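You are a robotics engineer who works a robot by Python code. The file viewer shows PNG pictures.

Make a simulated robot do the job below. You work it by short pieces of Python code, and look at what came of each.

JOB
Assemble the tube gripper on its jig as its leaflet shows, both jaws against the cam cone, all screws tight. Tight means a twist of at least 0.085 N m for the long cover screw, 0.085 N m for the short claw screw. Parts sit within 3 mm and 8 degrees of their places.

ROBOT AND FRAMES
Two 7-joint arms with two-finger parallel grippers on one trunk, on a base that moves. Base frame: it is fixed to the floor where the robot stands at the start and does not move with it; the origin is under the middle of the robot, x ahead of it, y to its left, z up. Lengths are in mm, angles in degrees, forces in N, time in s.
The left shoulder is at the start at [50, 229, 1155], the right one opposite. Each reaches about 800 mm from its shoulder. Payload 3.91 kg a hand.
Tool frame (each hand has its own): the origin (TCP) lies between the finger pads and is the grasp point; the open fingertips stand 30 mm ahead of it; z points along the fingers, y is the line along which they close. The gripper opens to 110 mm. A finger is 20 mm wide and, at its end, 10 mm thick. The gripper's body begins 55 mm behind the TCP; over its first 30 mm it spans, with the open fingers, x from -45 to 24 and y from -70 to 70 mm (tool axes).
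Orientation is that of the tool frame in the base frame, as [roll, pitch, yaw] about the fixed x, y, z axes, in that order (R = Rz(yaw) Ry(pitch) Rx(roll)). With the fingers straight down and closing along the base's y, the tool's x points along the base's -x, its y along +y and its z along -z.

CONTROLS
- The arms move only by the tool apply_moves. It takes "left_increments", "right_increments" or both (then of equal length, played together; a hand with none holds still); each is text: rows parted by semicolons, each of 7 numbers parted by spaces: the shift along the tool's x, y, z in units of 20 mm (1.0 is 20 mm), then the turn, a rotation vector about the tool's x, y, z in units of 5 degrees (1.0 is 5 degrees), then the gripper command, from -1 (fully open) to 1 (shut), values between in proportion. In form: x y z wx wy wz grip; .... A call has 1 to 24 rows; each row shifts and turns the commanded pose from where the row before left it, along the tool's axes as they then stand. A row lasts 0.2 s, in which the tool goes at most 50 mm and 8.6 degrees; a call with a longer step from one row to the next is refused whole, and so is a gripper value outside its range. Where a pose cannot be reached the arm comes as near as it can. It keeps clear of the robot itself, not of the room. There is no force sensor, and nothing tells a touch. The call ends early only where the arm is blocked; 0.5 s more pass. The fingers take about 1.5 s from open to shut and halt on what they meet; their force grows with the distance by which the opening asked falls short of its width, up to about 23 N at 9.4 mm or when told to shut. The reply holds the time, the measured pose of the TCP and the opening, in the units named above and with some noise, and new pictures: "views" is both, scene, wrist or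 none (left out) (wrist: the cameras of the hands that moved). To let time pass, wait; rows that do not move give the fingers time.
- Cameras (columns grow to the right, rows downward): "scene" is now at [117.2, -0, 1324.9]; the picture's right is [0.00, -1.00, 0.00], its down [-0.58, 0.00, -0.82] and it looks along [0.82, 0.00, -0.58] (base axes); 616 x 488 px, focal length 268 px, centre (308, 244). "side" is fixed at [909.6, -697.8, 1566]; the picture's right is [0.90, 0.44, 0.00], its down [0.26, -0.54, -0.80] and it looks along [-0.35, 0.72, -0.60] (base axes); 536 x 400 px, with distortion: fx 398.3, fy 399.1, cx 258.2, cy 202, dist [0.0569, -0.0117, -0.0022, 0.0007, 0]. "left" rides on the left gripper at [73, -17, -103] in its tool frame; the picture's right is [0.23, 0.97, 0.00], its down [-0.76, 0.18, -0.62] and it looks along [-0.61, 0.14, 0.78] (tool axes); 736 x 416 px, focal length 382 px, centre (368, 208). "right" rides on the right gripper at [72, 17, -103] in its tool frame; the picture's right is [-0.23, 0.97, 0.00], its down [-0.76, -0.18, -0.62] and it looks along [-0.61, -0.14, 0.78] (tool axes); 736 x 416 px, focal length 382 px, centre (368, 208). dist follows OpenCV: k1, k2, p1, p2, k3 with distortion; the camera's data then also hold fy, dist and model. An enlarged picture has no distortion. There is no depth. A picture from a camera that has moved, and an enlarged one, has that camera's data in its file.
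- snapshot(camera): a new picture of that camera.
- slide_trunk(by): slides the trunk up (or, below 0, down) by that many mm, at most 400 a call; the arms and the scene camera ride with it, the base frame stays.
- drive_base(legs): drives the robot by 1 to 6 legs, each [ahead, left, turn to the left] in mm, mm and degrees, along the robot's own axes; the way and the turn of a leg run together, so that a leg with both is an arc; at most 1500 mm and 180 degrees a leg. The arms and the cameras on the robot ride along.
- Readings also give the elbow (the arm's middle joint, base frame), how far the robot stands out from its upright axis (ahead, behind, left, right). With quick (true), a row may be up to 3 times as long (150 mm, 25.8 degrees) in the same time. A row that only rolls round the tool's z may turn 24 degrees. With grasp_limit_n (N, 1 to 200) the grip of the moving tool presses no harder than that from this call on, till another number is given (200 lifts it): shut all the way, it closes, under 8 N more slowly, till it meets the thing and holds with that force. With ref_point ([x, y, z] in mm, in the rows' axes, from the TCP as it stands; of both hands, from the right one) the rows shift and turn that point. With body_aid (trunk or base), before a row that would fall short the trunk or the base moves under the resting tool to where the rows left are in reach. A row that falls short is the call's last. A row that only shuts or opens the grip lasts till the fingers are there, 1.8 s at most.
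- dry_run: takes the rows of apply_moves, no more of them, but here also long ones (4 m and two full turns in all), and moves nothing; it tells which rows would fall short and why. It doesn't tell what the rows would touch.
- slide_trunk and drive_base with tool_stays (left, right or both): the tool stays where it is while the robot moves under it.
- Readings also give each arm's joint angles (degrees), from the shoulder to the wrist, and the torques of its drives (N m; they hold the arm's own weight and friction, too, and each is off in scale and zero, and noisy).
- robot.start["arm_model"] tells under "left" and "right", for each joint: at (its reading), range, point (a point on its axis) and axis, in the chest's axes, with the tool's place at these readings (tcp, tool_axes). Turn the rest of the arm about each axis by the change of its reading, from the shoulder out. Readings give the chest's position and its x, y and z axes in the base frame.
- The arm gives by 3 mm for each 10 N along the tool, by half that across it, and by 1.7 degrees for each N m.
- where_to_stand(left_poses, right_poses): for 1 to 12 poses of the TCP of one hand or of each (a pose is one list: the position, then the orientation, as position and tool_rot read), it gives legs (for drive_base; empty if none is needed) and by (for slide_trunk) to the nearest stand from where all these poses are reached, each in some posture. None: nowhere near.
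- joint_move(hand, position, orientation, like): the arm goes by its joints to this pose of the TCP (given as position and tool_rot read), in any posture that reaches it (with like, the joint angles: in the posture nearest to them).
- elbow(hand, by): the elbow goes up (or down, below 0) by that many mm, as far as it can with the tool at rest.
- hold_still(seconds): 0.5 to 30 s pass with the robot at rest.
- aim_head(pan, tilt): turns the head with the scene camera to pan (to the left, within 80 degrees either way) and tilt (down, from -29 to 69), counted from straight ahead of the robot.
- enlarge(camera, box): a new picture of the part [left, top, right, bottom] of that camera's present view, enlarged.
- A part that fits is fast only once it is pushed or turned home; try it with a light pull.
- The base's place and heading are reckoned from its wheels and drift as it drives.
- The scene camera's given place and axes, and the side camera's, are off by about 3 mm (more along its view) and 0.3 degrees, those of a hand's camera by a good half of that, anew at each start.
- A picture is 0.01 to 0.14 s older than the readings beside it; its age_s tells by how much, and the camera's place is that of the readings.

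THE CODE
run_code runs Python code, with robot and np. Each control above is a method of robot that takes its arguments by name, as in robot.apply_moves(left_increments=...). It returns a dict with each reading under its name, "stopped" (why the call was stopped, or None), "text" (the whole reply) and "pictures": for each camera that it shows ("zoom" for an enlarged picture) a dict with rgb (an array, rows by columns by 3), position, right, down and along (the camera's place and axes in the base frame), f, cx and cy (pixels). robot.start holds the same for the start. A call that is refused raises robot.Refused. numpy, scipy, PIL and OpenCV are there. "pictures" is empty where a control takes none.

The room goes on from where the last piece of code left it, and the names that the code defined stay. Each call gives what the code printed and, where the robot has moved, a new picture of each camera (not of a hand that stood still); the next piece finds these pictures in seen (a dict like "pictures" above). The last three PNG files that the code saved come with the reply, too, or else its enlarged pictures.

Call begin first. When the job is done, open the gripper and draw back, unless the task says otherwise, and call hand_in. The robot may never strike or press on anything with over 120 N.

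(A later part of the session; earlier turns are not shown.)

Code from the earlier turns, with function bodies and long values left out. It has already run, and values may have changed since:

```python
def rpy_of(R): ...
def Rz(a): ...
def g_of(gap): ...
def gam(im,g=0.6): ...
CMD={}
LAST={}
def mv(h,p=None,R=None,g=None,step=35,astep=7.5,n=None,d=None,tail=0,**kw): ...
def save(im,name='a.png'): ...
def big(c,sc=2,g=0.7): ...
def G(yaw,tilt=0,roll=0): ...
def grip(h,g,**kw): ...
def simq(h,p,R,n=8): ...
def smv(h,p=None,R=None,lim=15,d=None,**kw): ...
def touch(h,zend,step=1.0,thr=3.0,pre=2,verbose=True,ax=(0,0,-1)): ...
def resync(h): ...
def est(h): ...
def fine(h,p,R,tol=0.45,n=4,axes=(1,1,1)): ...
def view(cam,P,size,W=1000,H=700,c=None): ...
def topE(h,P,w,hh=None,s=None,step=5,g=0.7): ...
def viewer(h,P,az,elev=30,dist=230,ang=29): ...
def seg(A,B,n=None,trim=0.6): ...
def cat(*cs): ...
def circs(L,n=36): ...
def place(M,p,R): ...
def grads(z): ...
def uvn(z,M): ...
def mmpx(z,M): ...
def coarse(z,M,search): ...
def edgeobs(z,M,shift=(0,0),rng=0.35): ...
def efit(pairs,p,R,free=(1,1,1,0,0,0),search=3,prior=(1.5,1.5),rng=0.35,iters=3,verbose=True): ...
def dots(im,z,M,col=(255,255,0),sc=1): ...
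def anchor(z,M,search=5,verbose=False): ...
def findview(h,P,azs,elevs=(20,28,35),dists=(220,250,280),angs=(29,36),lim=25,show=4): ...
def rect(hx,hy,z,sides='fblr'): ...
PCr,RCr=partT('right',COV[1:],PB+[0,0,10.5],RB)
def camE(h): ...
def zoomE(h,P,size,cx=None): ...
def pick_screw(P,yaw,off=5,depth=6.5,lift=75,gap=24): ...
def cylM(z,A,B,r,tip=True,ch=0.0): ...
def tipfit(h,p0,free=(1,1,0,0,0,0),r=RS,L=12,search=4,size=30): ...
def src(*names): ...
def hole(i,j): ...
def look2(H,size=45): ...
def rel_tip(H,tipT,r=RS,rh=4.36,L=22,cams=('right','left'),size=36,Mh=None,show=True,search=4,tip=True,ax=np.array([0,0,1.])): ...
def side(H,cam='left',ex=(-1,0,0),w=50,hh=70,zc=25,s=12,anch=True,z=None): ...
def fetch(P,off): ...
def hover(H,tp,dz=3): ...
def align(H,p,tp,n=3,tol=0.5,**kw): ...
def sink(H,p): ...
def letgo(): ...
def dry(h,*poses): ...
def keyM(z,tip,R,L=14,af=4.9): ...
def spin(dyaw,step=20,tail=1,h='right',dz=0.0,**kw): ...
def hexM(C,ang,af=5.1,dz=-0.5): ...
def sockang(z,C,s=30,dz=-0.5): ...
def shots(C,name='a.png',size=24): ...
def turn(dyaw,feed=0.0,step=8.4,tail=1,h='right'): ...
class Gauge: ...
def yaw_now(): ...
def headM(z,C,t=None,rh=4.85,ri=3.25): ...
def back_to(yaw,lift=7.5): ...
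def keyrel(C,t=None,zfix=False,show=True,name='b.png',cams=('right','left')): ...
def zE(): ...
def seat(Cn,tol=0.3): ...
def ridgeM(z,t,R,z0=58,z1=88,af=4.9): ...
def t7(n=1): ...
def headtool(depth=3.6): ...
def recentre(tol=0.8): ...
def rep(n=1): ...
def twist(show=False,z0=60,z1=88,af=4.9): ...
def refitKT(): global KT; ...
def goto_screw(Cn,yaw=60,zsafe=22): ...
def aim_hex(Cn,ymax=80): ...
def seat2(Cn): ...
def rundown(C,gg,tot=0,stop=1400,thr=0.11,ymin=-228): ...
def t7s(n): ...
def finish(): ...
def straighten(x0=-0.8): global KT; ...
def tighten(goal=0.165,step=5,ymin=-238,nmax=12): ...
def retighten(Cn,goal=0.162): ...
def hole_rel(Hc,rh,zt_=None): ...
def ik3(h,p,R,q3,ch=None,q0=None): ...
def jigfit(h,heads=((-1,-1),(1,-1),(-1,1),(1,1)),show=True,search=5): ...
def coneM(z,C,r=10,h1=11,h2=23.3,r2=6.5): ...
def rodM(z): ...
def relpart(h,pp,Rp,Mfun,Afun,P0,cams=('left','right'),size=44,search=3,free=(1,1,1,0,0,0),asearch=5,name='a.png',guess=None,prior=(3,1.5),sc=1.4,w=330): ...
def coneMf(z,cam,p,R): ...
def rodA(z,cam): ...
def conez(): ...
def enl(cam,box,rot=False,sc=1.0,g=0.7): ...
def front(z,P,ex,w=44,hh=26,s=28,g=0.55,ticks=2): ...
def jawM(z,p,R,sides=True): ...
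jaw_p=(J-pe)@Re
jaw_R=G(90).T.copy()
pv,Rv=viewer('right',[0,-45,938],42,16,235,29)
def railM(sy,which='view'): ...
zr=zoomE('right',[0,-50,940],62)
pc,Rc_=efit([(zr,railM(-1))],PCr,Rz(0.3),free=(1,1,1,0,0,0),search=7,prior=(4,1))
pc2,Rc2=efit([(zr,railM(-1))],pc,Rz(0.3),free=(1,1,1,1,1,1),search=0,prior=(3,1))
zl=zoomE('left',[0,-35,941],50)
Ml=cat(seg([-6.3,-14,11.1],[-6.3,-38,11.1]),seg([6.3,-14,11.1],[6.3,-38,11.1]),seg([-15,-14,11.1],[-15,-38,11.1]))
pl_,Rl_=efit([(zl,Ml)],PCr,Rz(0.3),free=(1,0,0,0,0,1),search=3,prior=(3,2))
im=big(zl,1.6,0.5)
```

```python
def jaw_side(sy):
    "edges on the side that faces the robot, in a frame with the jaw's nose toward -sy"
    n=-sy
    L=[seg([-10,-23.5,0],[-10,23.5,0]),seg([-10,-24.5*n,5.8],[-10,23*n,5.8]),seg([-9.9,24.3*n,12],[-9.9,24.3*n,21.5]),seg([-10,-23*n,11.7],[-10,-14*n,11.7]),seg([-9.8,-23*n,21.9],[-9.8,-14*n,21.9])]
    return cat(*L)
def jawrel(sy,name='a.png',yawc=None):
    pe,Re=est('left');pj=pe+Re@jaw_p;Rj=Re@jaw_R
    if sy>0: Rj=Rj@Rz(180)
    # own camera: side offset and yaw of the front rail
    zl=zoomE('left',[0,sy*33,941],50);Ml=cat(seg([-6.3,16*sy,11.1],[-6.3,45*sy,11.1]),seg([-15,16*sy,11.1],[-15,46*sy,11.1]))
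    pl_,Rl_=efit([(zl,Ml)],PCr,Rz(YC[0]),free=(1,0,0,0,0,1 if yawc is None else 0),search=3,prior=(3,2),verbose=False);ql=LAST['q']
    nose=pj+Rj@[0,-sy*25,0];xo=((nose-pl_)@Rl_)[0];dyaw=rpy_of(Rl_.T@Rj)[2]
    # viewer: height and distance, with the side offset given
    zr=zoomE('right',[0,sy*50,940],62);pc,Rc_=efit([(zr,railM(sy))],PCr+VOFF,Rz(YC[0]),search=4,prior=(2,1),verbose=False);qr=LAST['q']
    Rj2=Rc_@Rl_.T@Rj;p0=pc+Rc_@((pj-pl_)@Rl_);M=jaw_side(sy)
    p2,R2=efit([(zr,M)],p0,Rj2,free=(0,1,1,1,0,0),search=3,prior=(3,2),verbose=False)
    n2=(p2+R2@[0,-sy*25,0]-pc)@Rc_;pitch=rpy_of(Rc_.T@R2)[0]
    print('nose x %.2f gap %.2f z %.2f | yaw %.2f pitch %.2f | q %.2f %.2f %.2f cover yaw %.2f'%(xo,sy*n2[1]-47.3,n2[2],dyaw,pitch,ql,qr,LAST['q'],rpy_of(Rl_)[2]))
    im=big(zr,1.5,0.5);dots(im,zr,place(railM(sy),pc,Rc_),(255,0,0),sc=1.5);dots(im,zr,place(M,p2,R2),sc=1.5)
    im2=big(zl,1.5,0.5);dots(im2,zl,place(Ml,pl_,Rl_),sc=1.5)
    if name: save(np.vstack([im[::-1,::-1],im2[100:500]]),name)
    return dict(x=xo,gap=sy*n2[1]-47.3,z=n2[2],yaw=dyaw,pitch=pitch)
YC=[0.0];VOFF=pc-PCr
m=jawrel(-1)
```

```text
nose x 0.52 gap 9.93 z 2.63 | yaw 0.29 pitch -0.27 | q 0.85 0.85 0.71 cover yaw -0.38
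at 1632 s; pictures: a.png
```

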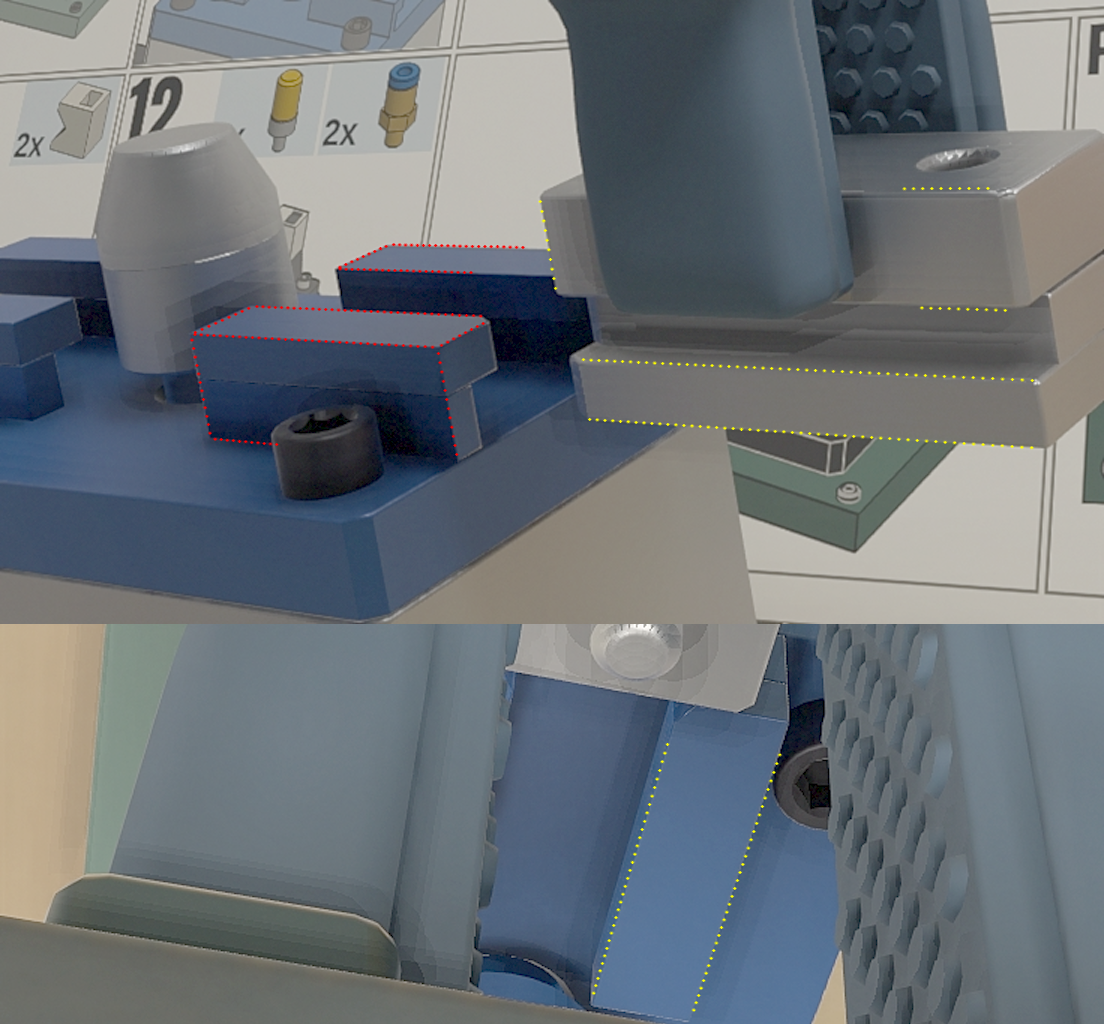

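```python
YC[0]=-0.3
mv('left',d=[-m['x'],m['gap']-3,0.4-m['z']],R=Rz(-0.2)@CMD['left'][1],step=4,tail=1)
m=jawrel(-1)
for i in range(3):
    if abs(m['x'])<0.45 and abs(m['z']-0.3)<0.25: break
    mv('left',d=[-m['x']*0.8,0,0.3-m['z']],tail=1);m=jawrel(-1)
```

```text
nose x 0.72 gap 2.48 z 0.23 | yaw 0.09 pitch -0.36 | q 0.92 0.76 0.66 cover yaw -0.10
nose x -0.26 gap 2.71 z 0.50 | yaw 0.19 pitch -0.34 | q 0.88 0.76 0.66 cover yaw -0.29
at 1633 s; pictures: scene, left, side, a.png
```

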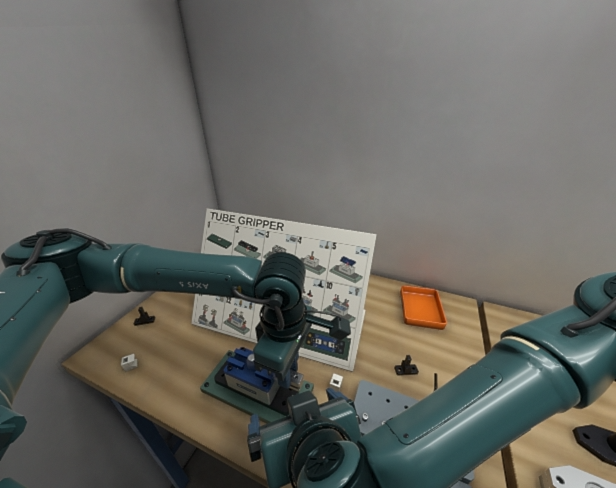

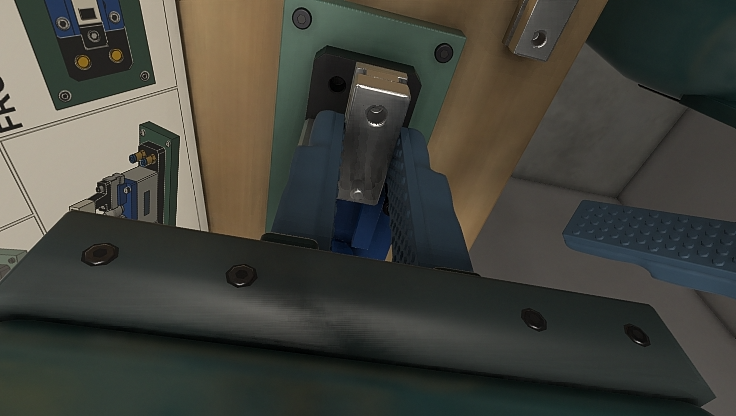

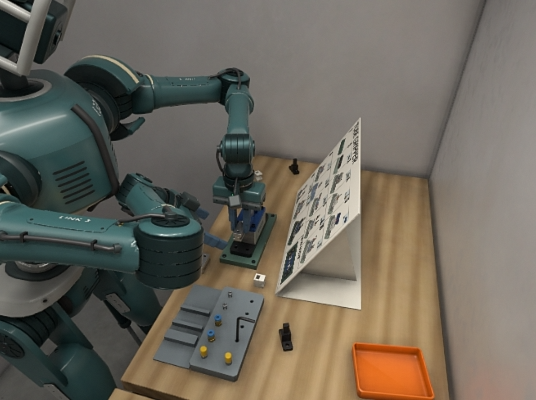

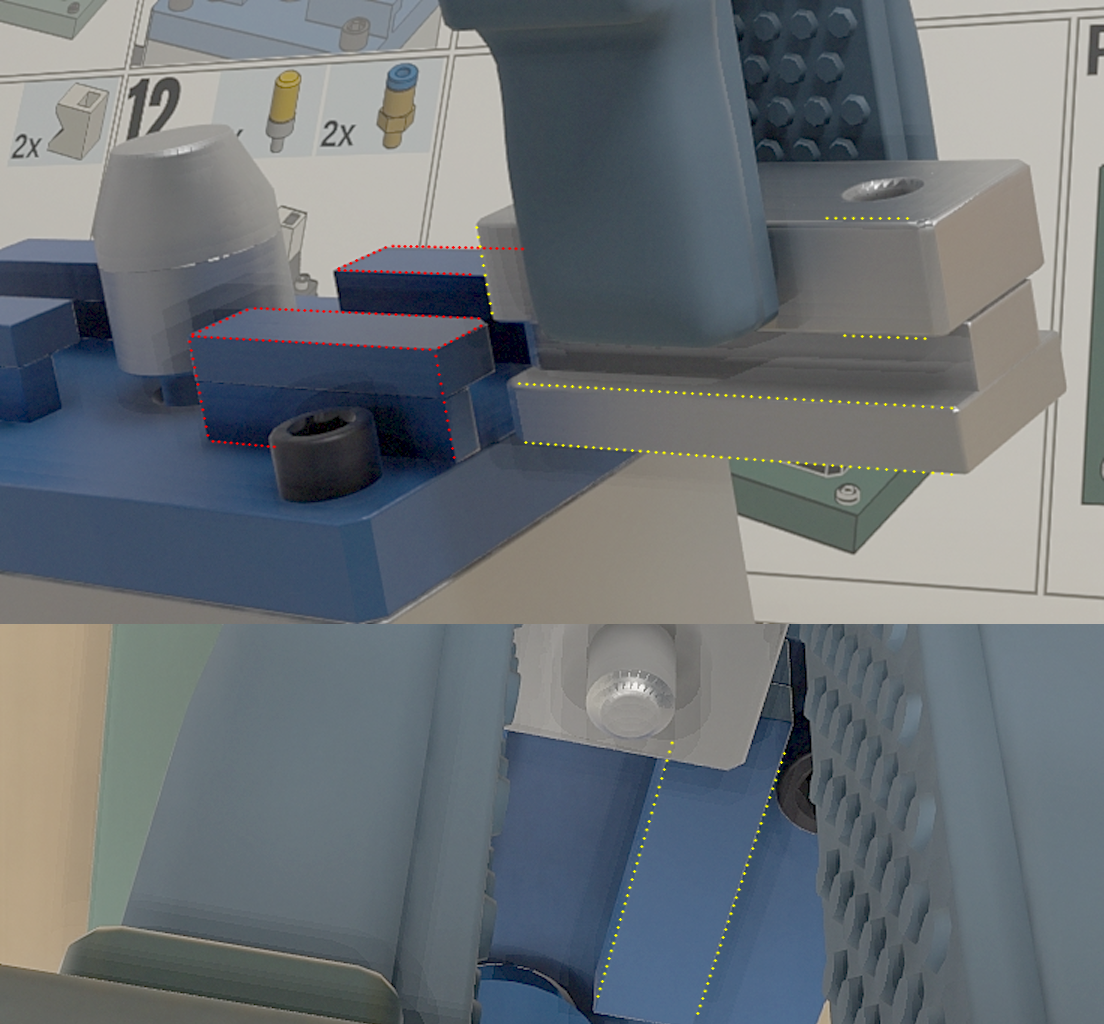

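```python
mv('left',d=[0,0,-0.15])
hit=touch('left',9,step=0.8,thr=4,ax=(0,1,0));m=jawrel(-1,yawc=1)
```

```text
touch False cmd [ -1.1  -65.47 973.69] fk [ -1.24 -64.38 973.1 ] F [1.3 0.9 1.5 1.6 0.8 2.  1.6 2.5 3.3 3.4 2.5 1.7]
nose x -0.33 gap -6.96 z 0.56 | yaw 0.30 pitch -0.50 | q 0.65 0.71 0.55 cover yaw -0.30
at 1639 s; pictures: scene, left, side, a.png
```

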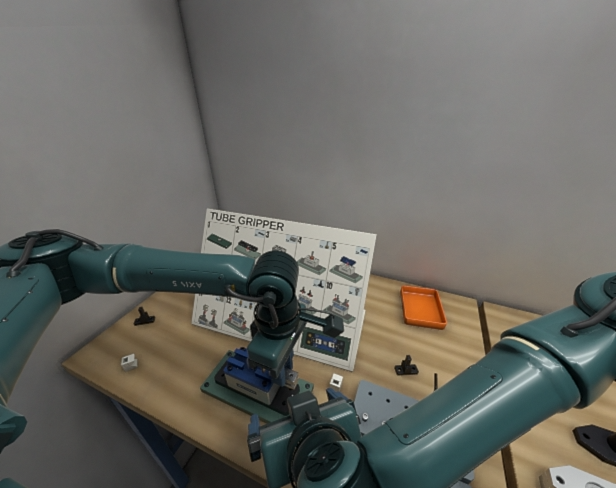

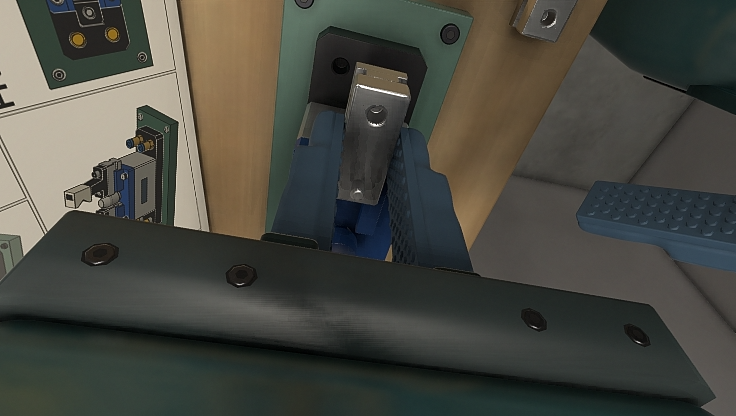

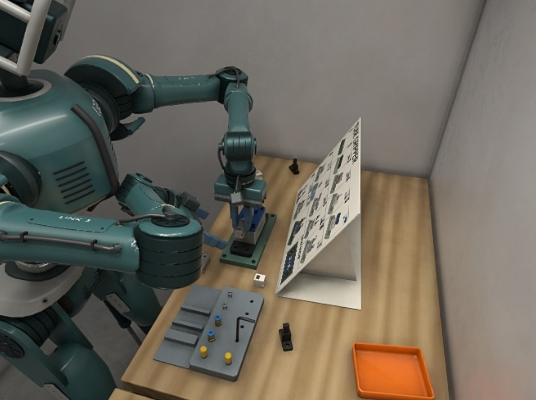

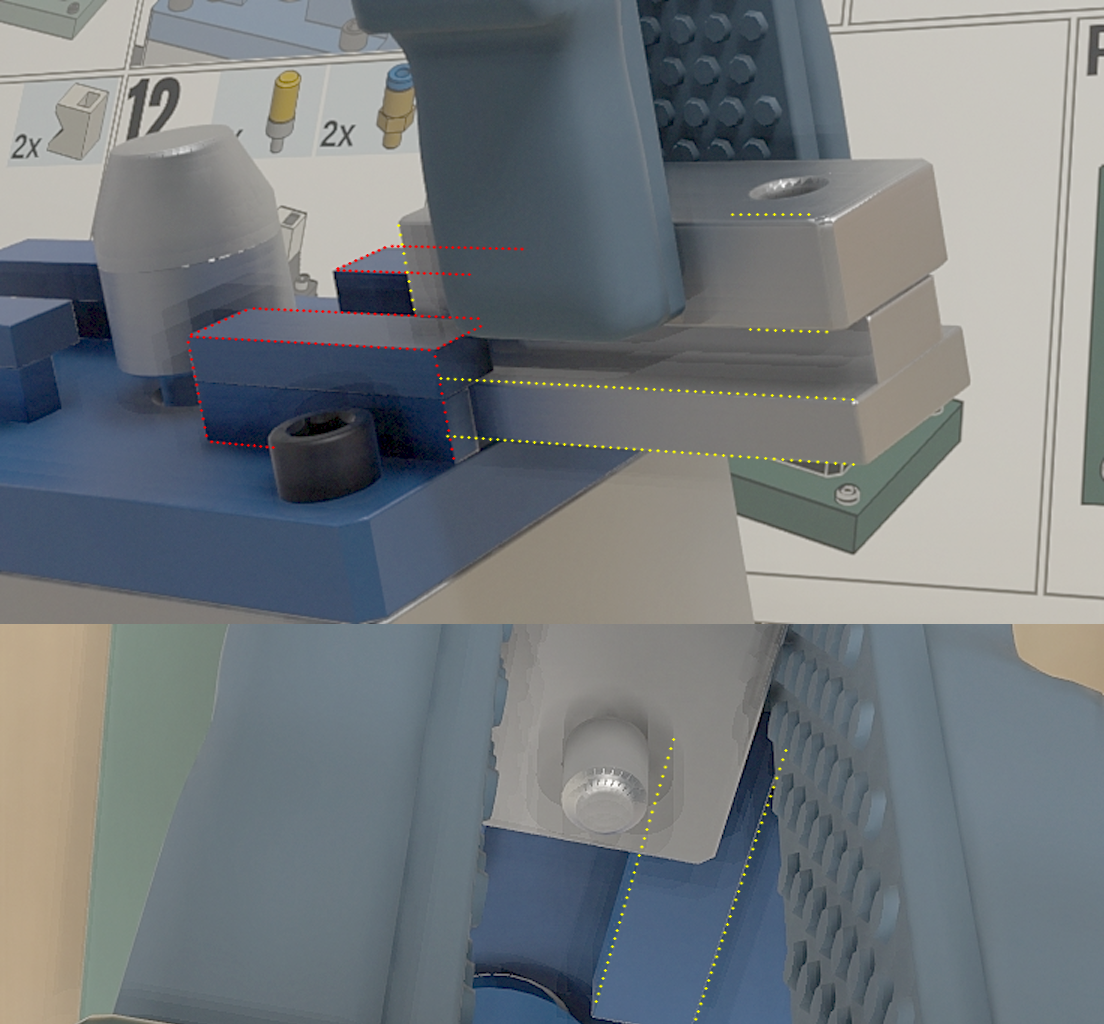

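```python
mv('left',d=[0.15,0,-0.15])
hit=touch('left',26,step=2,thr=4.5,ax=(0,1,0));print(est('left')[0])
if not hit: hit=touch('left',8,step=0.7,thr=3.5,ax=(0,1,0))
pe,Re=est('left');print(hit,pe+Re@jaw_p)
save(np.hstack([gam(view('right',[0,-25,942],55,800,700)['rgb'],0.55),gam(view('left',[0,-10,950],40,600,700)['rgb'],0.6)]))
```

```text
touch False cmd [ -0.95 -39.47 973.54] fk [ -0.98 -38.52 973.09] F [0.6 1.2 1.7 2.1 2.2 2.5 1.9 1.4 1.1 1.4 1.4 1.3 1.7]
[ -0.67 -38.86 973.79]
touch True cmd [ -0.95 -31.77 973.54] fk [ -1.62 -32.88 973.05] F [-0.2 -0.7 -0.1  0.1  0.3 -0.2  0.3  0.8  1.9  2.4  5.7]
True [ -0.73 -35.04 930.51]
at 1651 s; pictures: scene, left, side, a.png
```

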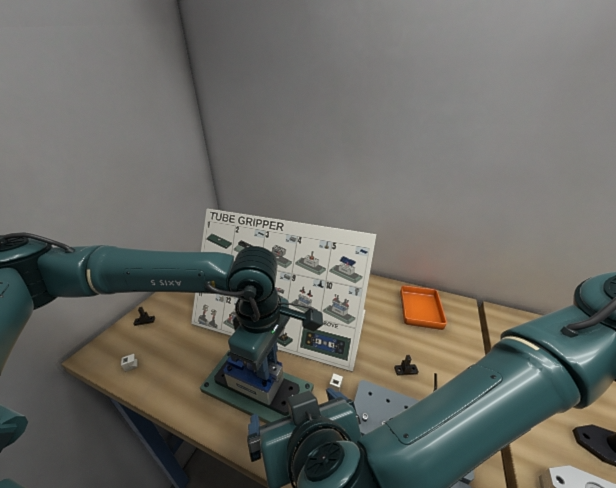

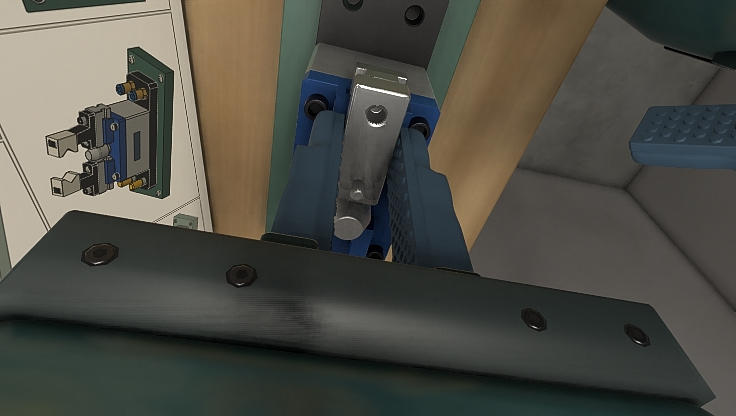

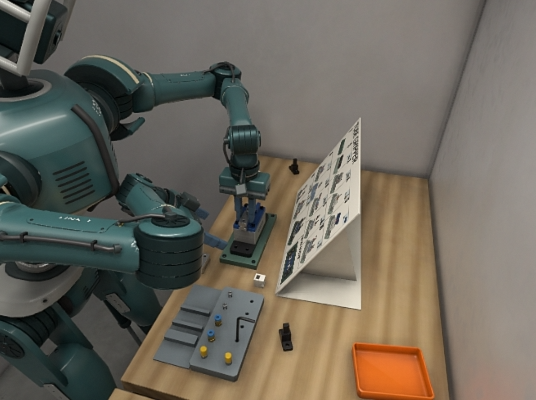

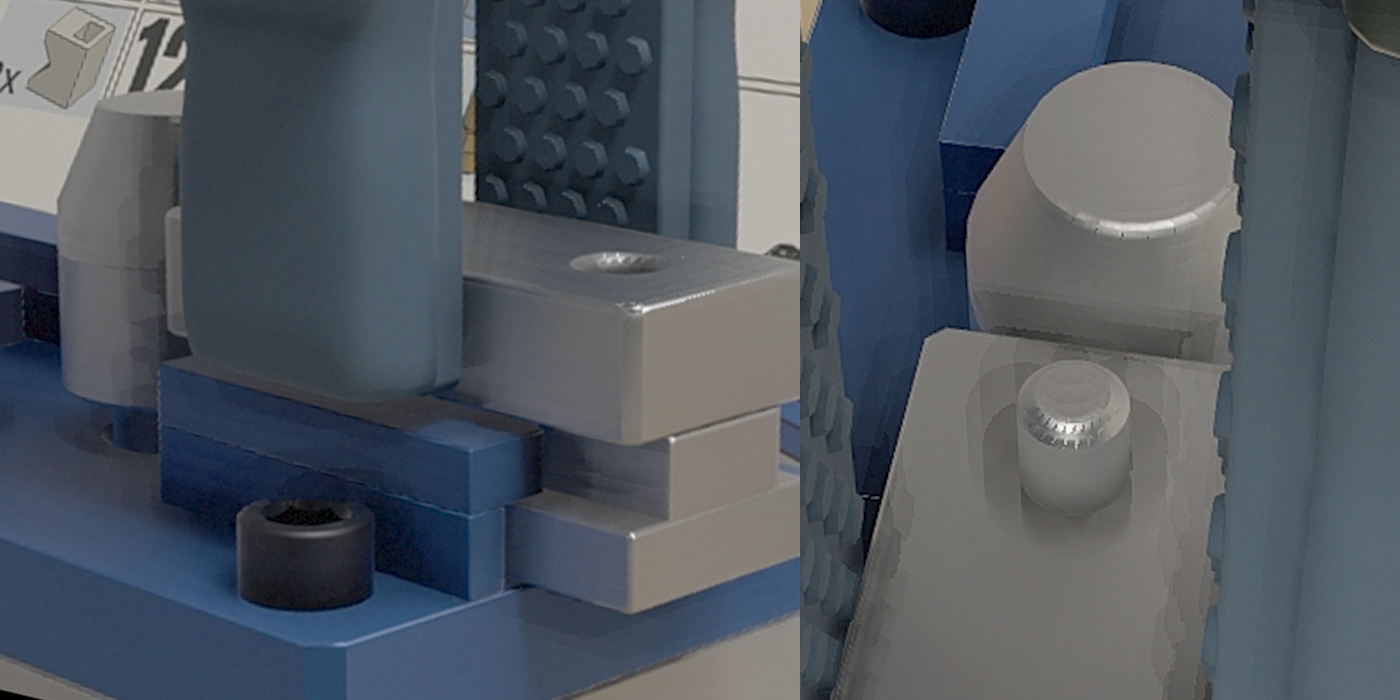

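```python
mv('left',d=[0,-0.7,0],tail=1)
grip('left',g_of(30));mv('left',d=[0,0,25],step=8);smv('left',d=[0,0,20],step=15)
a=gam(view('right',[0,-20,942],55,800,700)['rgb'],0.55);im,z=topE('left',[0,-25,952.5],70,50,s=10,step=5)
save(a,'b.png');save(im,'c.png')
smv('right',[-70,-220,1020],G(40,35),step=22);smv('right',[20,-380,1050],G(10,10),g=g_of(40),step=28)
smv('left',[-60,-100,1000],G(90),g=g_of(40),step=22)
smv('left',[-81,-128,935],G(90),step=18)
im,z=topE('left',[-81,-128,872],70,40,s=16,step=5)
save(im)
```

```text
gap 30.0 
left p [  -1.83  -31.91 1019.3 ] err [-0.88  0.56  0.76] rerr [-0.3   0.1  -0.15] gap 30.0 j [ 85  53 -86 124 -92  92 -24] elb [-142.  235. 1201.] t 1654.9 
right p [ -72.28 -218.65 1020.8 ] err [-2.28  1.35  0.8 ] rerr [ 0.32 -0.25  0.01] gap 109.2 j [  96   16 -106  144 -133   80  -80] elb [  25. -519. 1246.] t 1656.3 
right p [  15.32 -378.73 1050.7 ] err [-4.68  1.27  0.7 ] rerr [ 0.39  0.07 -0.08] gap 40.1 j [ 104   50 -100  133  -93   82 -102] elb [ -53. -683. 1267.] t 1658.1 
left p [ -58.43  -99.25 1000.6 ] err [1.57 0.75 0.6 ] rerr [-0.2   0.1  -0.05] gap 39.5 j [ 82  44 -88 134 -97  92  -5] elb [ -99.  201. 1184.] t 1659.5 
left p [ -79.2  -129.25  935.2 ] err [ 1.8  -1.25  0.2 ] rerr [-0.2   0.1  -0.05] gap 39.5 j [  75   37  -96  133 -109   87    2] elb [ -88.  174. 1144.] t 1660.9
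at 1661 s; pictures: scene, right, left, side, b.png, c.png, a.png
```

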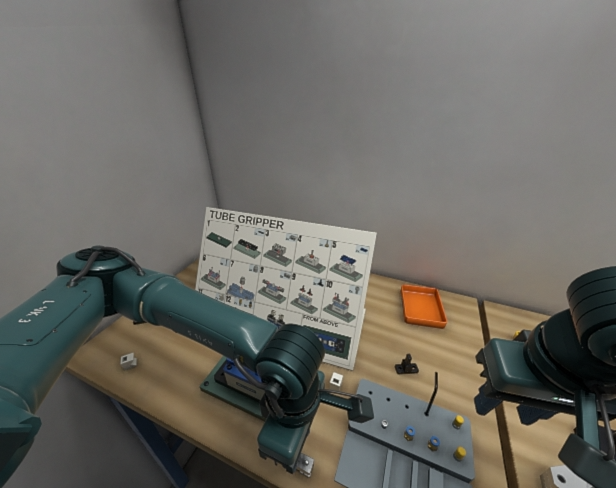

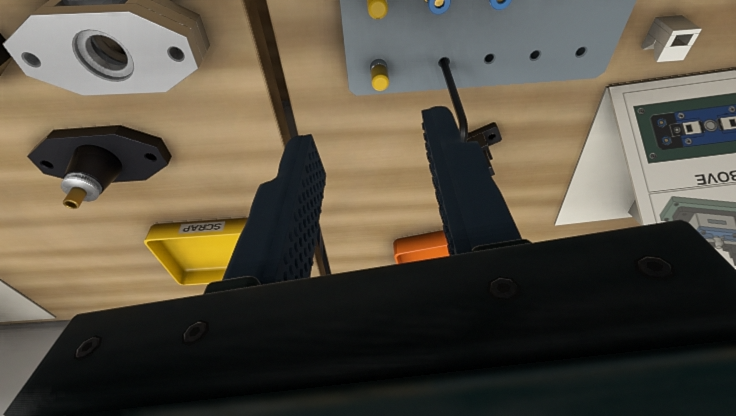

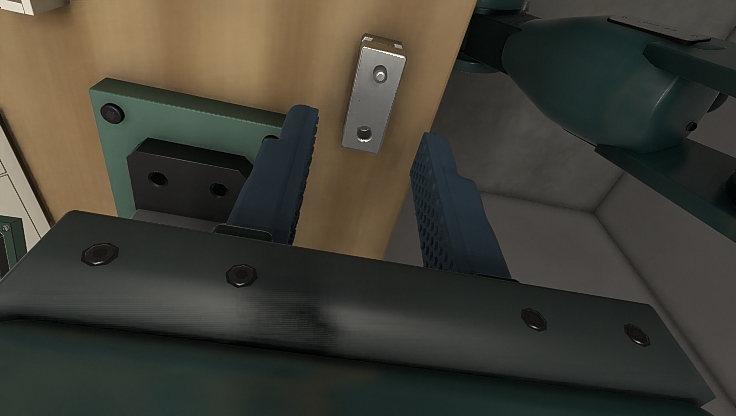

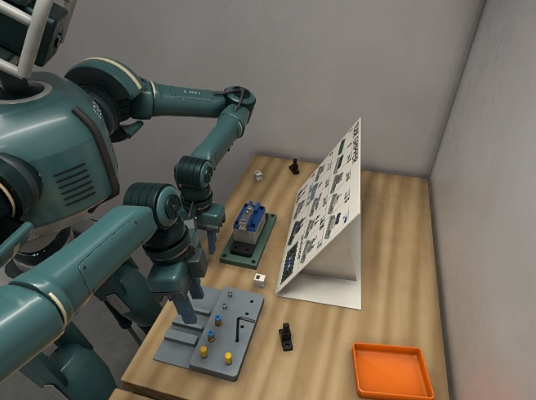

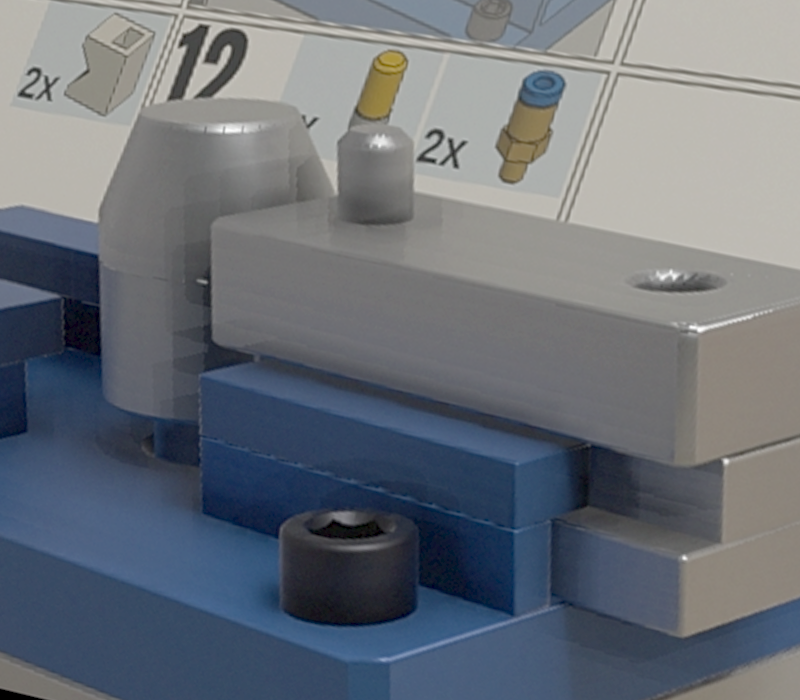

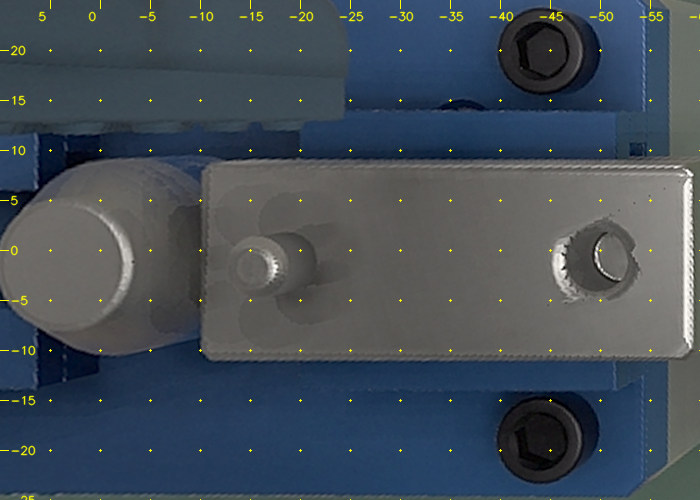

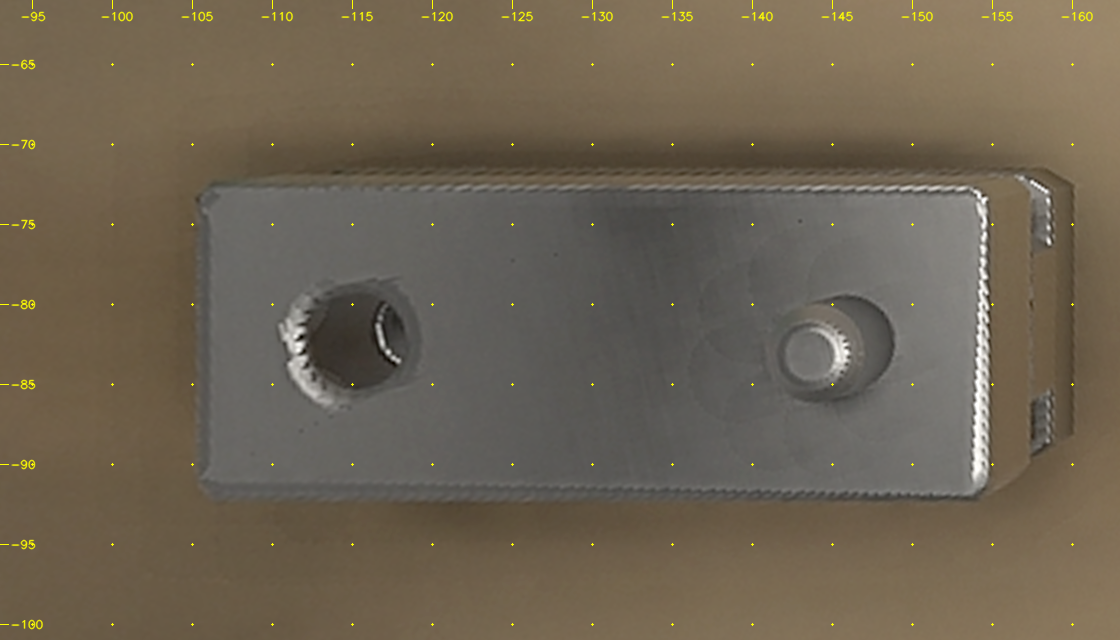

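```python
J=np.array([-82.3,-130.0,850.]);RJ=Rz(-0.2);R=G(89.8);pg=J+[0,0,43.7]
mv('left',d=pg+[0,0,14]-est('left')[0],R=R,g=g_of(34),step=12,tail=1);fine('left',pg+[0,0,14],R,tol=0.5,n=3)
mv('left',d=pg-est('left')[0],step=5,tail=1);print(est('left')[0]-pg)
grip('left',1)
pe,Re=est('left');jaw_p=(J-pe)@Re;print(jaw_p);jaw_p[1]=0;jaw_R=G(90).T@Rz(180)
mv('left',d=[0,0,12],step=4);smv('left',[-82,-130,1020],R,step=20)
smv('left',[-0.5,83,1020],G(89.8),step=25)
smv('left',[-0.5,83,976],G(89.8),step=12)
pv,Rv=viewer('right',[0,45,938],30,16,250,29);print(pv,simq('right',pv,Rv));r=dry('right',([-50,-200,1050],G(25,35)),(pv,Rv))
pv2,Rv2=viewer('right',[0,45,938],42,16,260,29);print(pv2,simq('right',pv2,Rv2));r=dry('right',([-50,-200,1050],G(25,35)),(pv2,Rv2))
```

```text
fine left err [0.09 0.23 0.29] [-0.16  0.1  -0.34]
[ 0.44  1.26 -0.82]
gap 19.8 
[ 1.07  0.16 43.  ]
left p [ -80.66 -130.74 1020.4 ] err [ 1.34 -0.74  0.4 ] rerr [-0.1   0.2  -0.15] gap 19.7 j [ 84  36 -86 136 -92  94   4] elb [ -77.  171. 1193.] t 1668.4 
left p [   1.12   83.86 1022.  ] err [1.62 0.86 2.  ] rerr [-0.1   0.2  -0.15] gap 19.7 j [ 82  71 -81 120 -92  92 -47] elb [-230.  274. 1200.] t 1670.8 
left p [  0.69  83.02 977.  ] err [1.19 0.02 1.  ] rerr [ 0.    0.2  -0.15] gap 19.7 j [ 78  71 -86 120 -97  85 -47] elb [-229.  277. 1193.] t 1672.1 
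[-91.61 -27.64 985.06] (array([  85.37,  -22.5 , -106.45,  105.96, -141.42,   91.22,  -70.38]), np.float64(0.009826985673618482), {'leaf': (180, 'fing'), 'wallL': (423, 'fing'), 'wallB': (384, 'upper'), 'other': (66, 'wrist/upper')})
right hand would fall short: row 4 (row 4: the arm would meet the robot's body; short by 88.0 mm and 5.0 degrees; the last pose is in reach with the trunk moved by 50.0 mm; with body_aid the robot looks for a place from which the rows are in reach)
[-81.65 -51.53 987.82] (array([  90.93,  -13.98, -108.87,  115.18, -143.37,   79.83,  -75.21]), np.float64(0.002841949940382359), {'leaf': (174, 'fing'), 'wallL': (448, 'fing'), 'wallB': (383, 'upper'), 'other': (100, 'fing/body')})
every row is in reach
at 1672 s; pictures: scene, left, side
```

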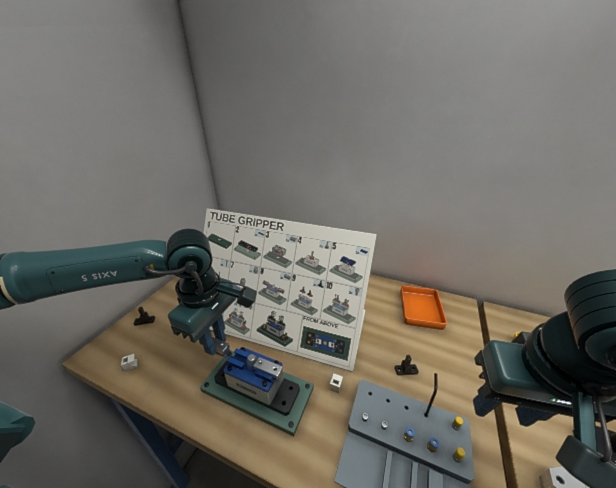

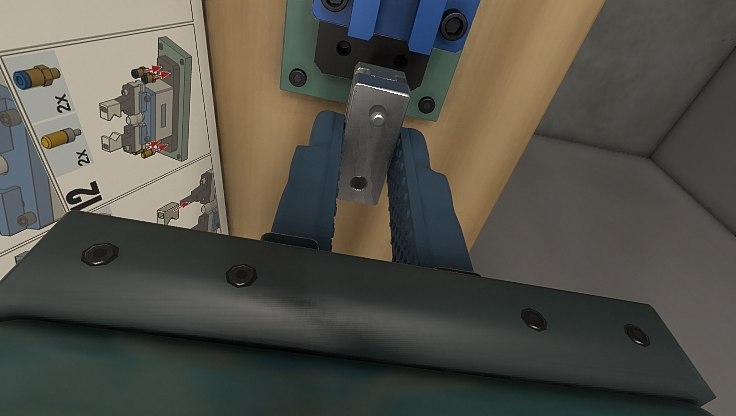

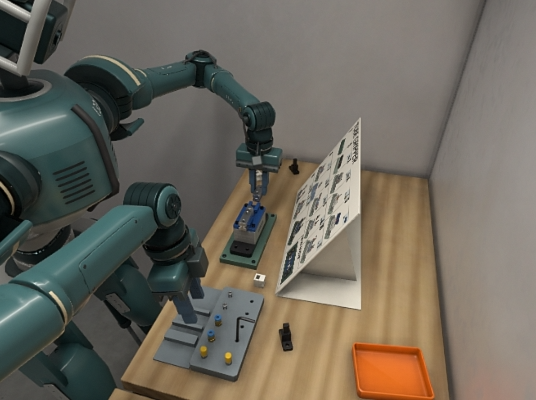

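```python
smv('right',[-50,-200,1050],G(25,35),g=g_of(80),step=28)
pv2[2]+=6
smv('right',pv2,Rv2,step=20)
def jaw_side(sy):
    n=-sy
    if sy<0: L=[seg([-10,-23.5,0],[-10,23.5,0]),seg([-10,-24.5*n,5.8],[-10,23*n,5.8]),seg([-9.9,24.3*n,12],[-9.9,24.3*n,21.5]),seg([-10,-23*n,11.7],[-10,-14*n,11.7]),seg([-9.8,-23*n,21.9],[-9.8,-14*n,21.9])]
    else: L=[seg([-10,-18,0],[-10,24.5,0]),seg([-10,-18,5.8],[-10,24.5,5.8]),seg([-10,25,0],[-10,25,5.8]),seg([9.7,-24.2,15],[9.7,-24.2,21.5]),seg([-8.5,-24.5,21.8],[8.5,-24.5,21.8]),seg([-10,-23.5,11.7],[-10,-3,11.7])]
    return cat(*L)
_railM=railM
def railM(sy,which='view'):
    if sy<0: return _railM(sy,which)
    T=11.1;y0,y1=14,47.3
    return cat(seg([-15,y0,T],[-15,y1,T]),seg([-6.3,y0,T],[-6.3,y1-1.4,T]),seg([-15,y0,0],[-15,y0,T]),seg([-15,y1,5],[-15,y1,T]),seg([-15,y0,T],[-6.3,y0,T]),seg([-15,y1,T],[-7.7,y1,T]),seg([-15,y0,0],[-15,y0+14,0]),seg([-15,y0,0],[-10.3,y0,0]),seg([6.3,y0+14,T],[6.3,y1-1.4,T]))
zr=zoomE('right',[0,50,940],62)
pc,Rc_=efit([(zr,railM(1))],PCr,Rz(0),search=7,prior=(4,1));VOFF=pc-PCr
def jawrel(sy,name='a.png',yawc=None,ylo=30):
    pe,Re=est('left');pj=pe+Re@jaw_p;Rj=Re@jaw_R
    if sy>0: Rj=Rj@Rz(180)
    zl=zoomE('left',[0,sy*45,941],50);Ml=cat(*[seg([x,ylo*sy,11.1],[x,45.5*sy,11.1]) for x in (-15,-6.3,6.3,15)],*[seg([s*7.7,47.3*sy,11.1],[s*15,47.3*sy,11.1]) for s in (-1,1)])
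    pl_,Rl_=efit([(zl,Ml)],PCr,Rz(YC[0]),free=(1,1,0,0,0,1 if yawc is None else 0),search=3,prior=(3,1),verbose=False);ql=LAST['q']
    nose=pj+Rj@[0,-sy*25,0];xo=((nose-pl_)@Rl_)[0];dyaw=rpy_of(Rl_.T@Rj)[2]
    zr=zoomE('right',[0,sy*58,940],70);pc,Rc_=efit([(zr,railM(sy))],PCr+VOFF,Rz(YC[0]),search=4,prior=(2,1),verbose=False);qr=LAST['q']
    Rj2=Rc_@Rl_.T@Rj;p0=pc+Rc_@((pj-pl_)@Rl_);M=jaw_side(sy)
    p2,R2=efit([(zr,M)],p0,Rj2,free=(0,1,1,1,0,0),search=3,prior=(3,2),verbose=False)
    n2=(p2+R2@[0,-sy*25,0]-pc)@Rc_;pitch=rpy_of(Rc_.T@R2)[0]
    print('nose x %.2f gap %.2f z %.2f | yaw %.2f pitch %.2f | q %.2f %.2f %.2f cover yaw %.2f'%(xo,sy*n2[1]-47.3,n2[2],dyaw,pitch,ql,qr,LAST['q'],rpy_of(Rl_)[2]),'own',np.round((nose-pl_)@Rl_,2))
    im=big(zr,1.5,0.5);dots(im,zr,place(railM(sy),pc,Rc_),(255,0,0),sc=1.5);dots(im,zr,place(M,p2,R2),sc=1.5)
    im2=big(zl,1.5,0.5);dots(im2,zl,place(Ml,pl_,Rl_),sc=1.5)
    if name: save(np.vstack([im[::-1,::-1],im2[:400]]),name)
    return dict(x=xo,gap=sy*n2[1]-47.3,z=n2[2],yaw=dyaw,pitch=pitch)
m=jawrel(1)
```

```text
right p [ -50.4  -200.17 1051.7 ] err [-0.4  -0.17  1.7 ] rerr [ 0.15  0.07 -0.24] gap 80.3 j [ 104   10 -100  136 -119   86  -69] elb [  22. -482. 1284.] t 1674.1 
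right p [-83.01 -50.78 996.8 ] err [-1.36  0.75  2.98] rerr [ 0.14  0.26 -0.07] gap 80.3 j [  97  -15 -109  116 -139   77  -72] elb [   4. -351. 1245.] t 1676.5 
efit [ -1.31  -0.95 932.21] [0. 0. 0.] q 0.85
nose x -0.33 gap 8.11 z 4.28 | yaw -0.21 pitch -0.02 | q 0.61 0.86 0.50 cover yaw -0.35 own [-0.33 56.39  3.7 ]
at 1676 s; pictures: scene, right, side, a.png
```

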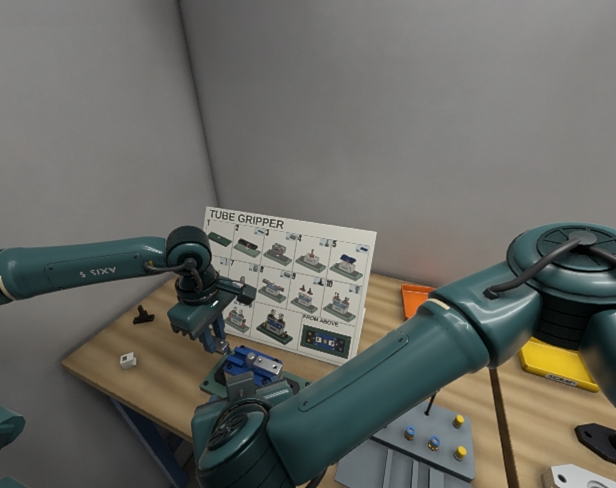

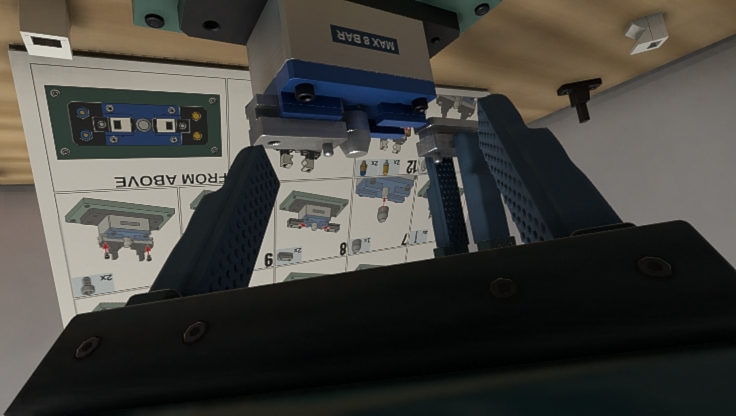

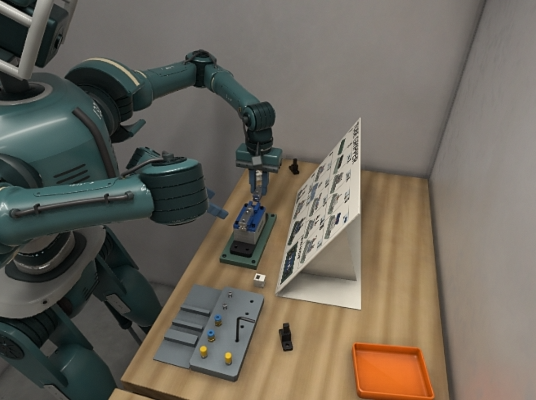

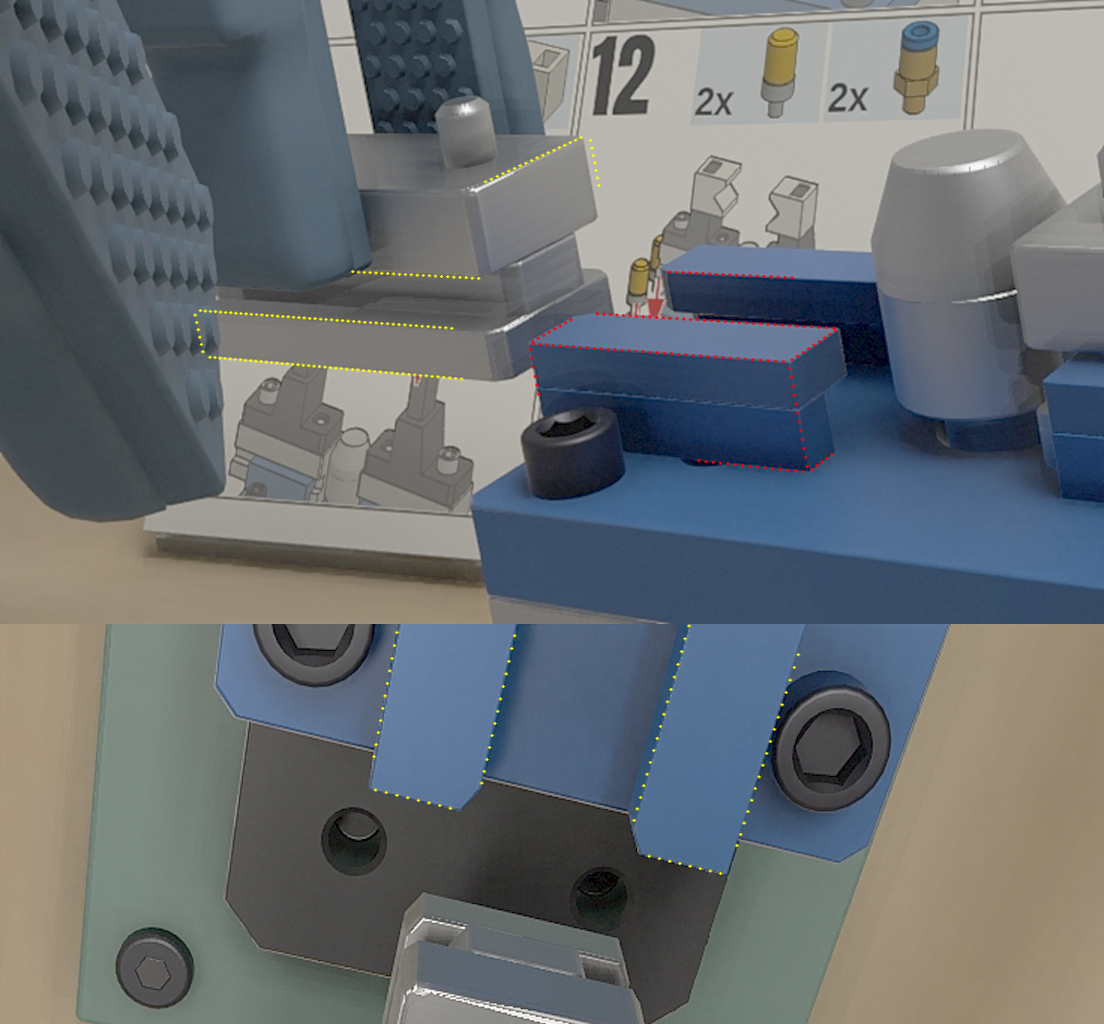

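```python
def jaw_side(sy):
    return cat(seg([-10,-18,0],[-10,21,0]),seg([-10,-18,5.8],[-10,21,5.8]),seg([-8.5,-24.4,21.8],[8.5,-24.4,21.8]),seg([-10,-23.5,11.7],[-10,-3,11.7]),seg([9.6,-23.9,14],[9.6,-23.9,21.5]),seg([-8.5,-24.6,11.7],[8.5,-24.6,11.7]))
mv('left',d=[-m['x'],-(m['gap']-3.5),0.5-m['z']],step=4,tail=1)
m=jawrel(1,ylo=36)
for i in range(3):
    if abs(m['x'])<0.45 and abs(m['z']-0.35)<0.25: break
    mv('left',d=[-m['x']*0.8,0,0.35-m['z']],tail=1);m=jawrel(1,ylo=36)
```

```text
nose x 0.82 gap 4.20 z -0.49 | yaw -0.30 pitch 0.04 | q 0.71 0.85 0.49 cover yaw -0.19 own [ 0.82 51.95 -1.07]
nose x -0.08 gap 3.97 z -0.01 | yaw -0.24 pitch 0.13 | q 0.79 0.86 0.53 cover yaw -0.22 own [-0.08 51.35  0.07]
nose x -0.13 gap 3.80 z 0.74 | yaw -0.28 pitch -0.00 | q 0.73 0.86 0.49 cover yaw -0.24 own [-0.13 51.57  0.32]
nose x -0.10 gap 3.99 z 0.91 | yaw -0.25 pitch 0.02 | q 0.73 0.84 0.44 cover yaw -0.27 own [-0.1  51.58  0.38]
at 1679 s; pictures: scene, left, side, a.png
```

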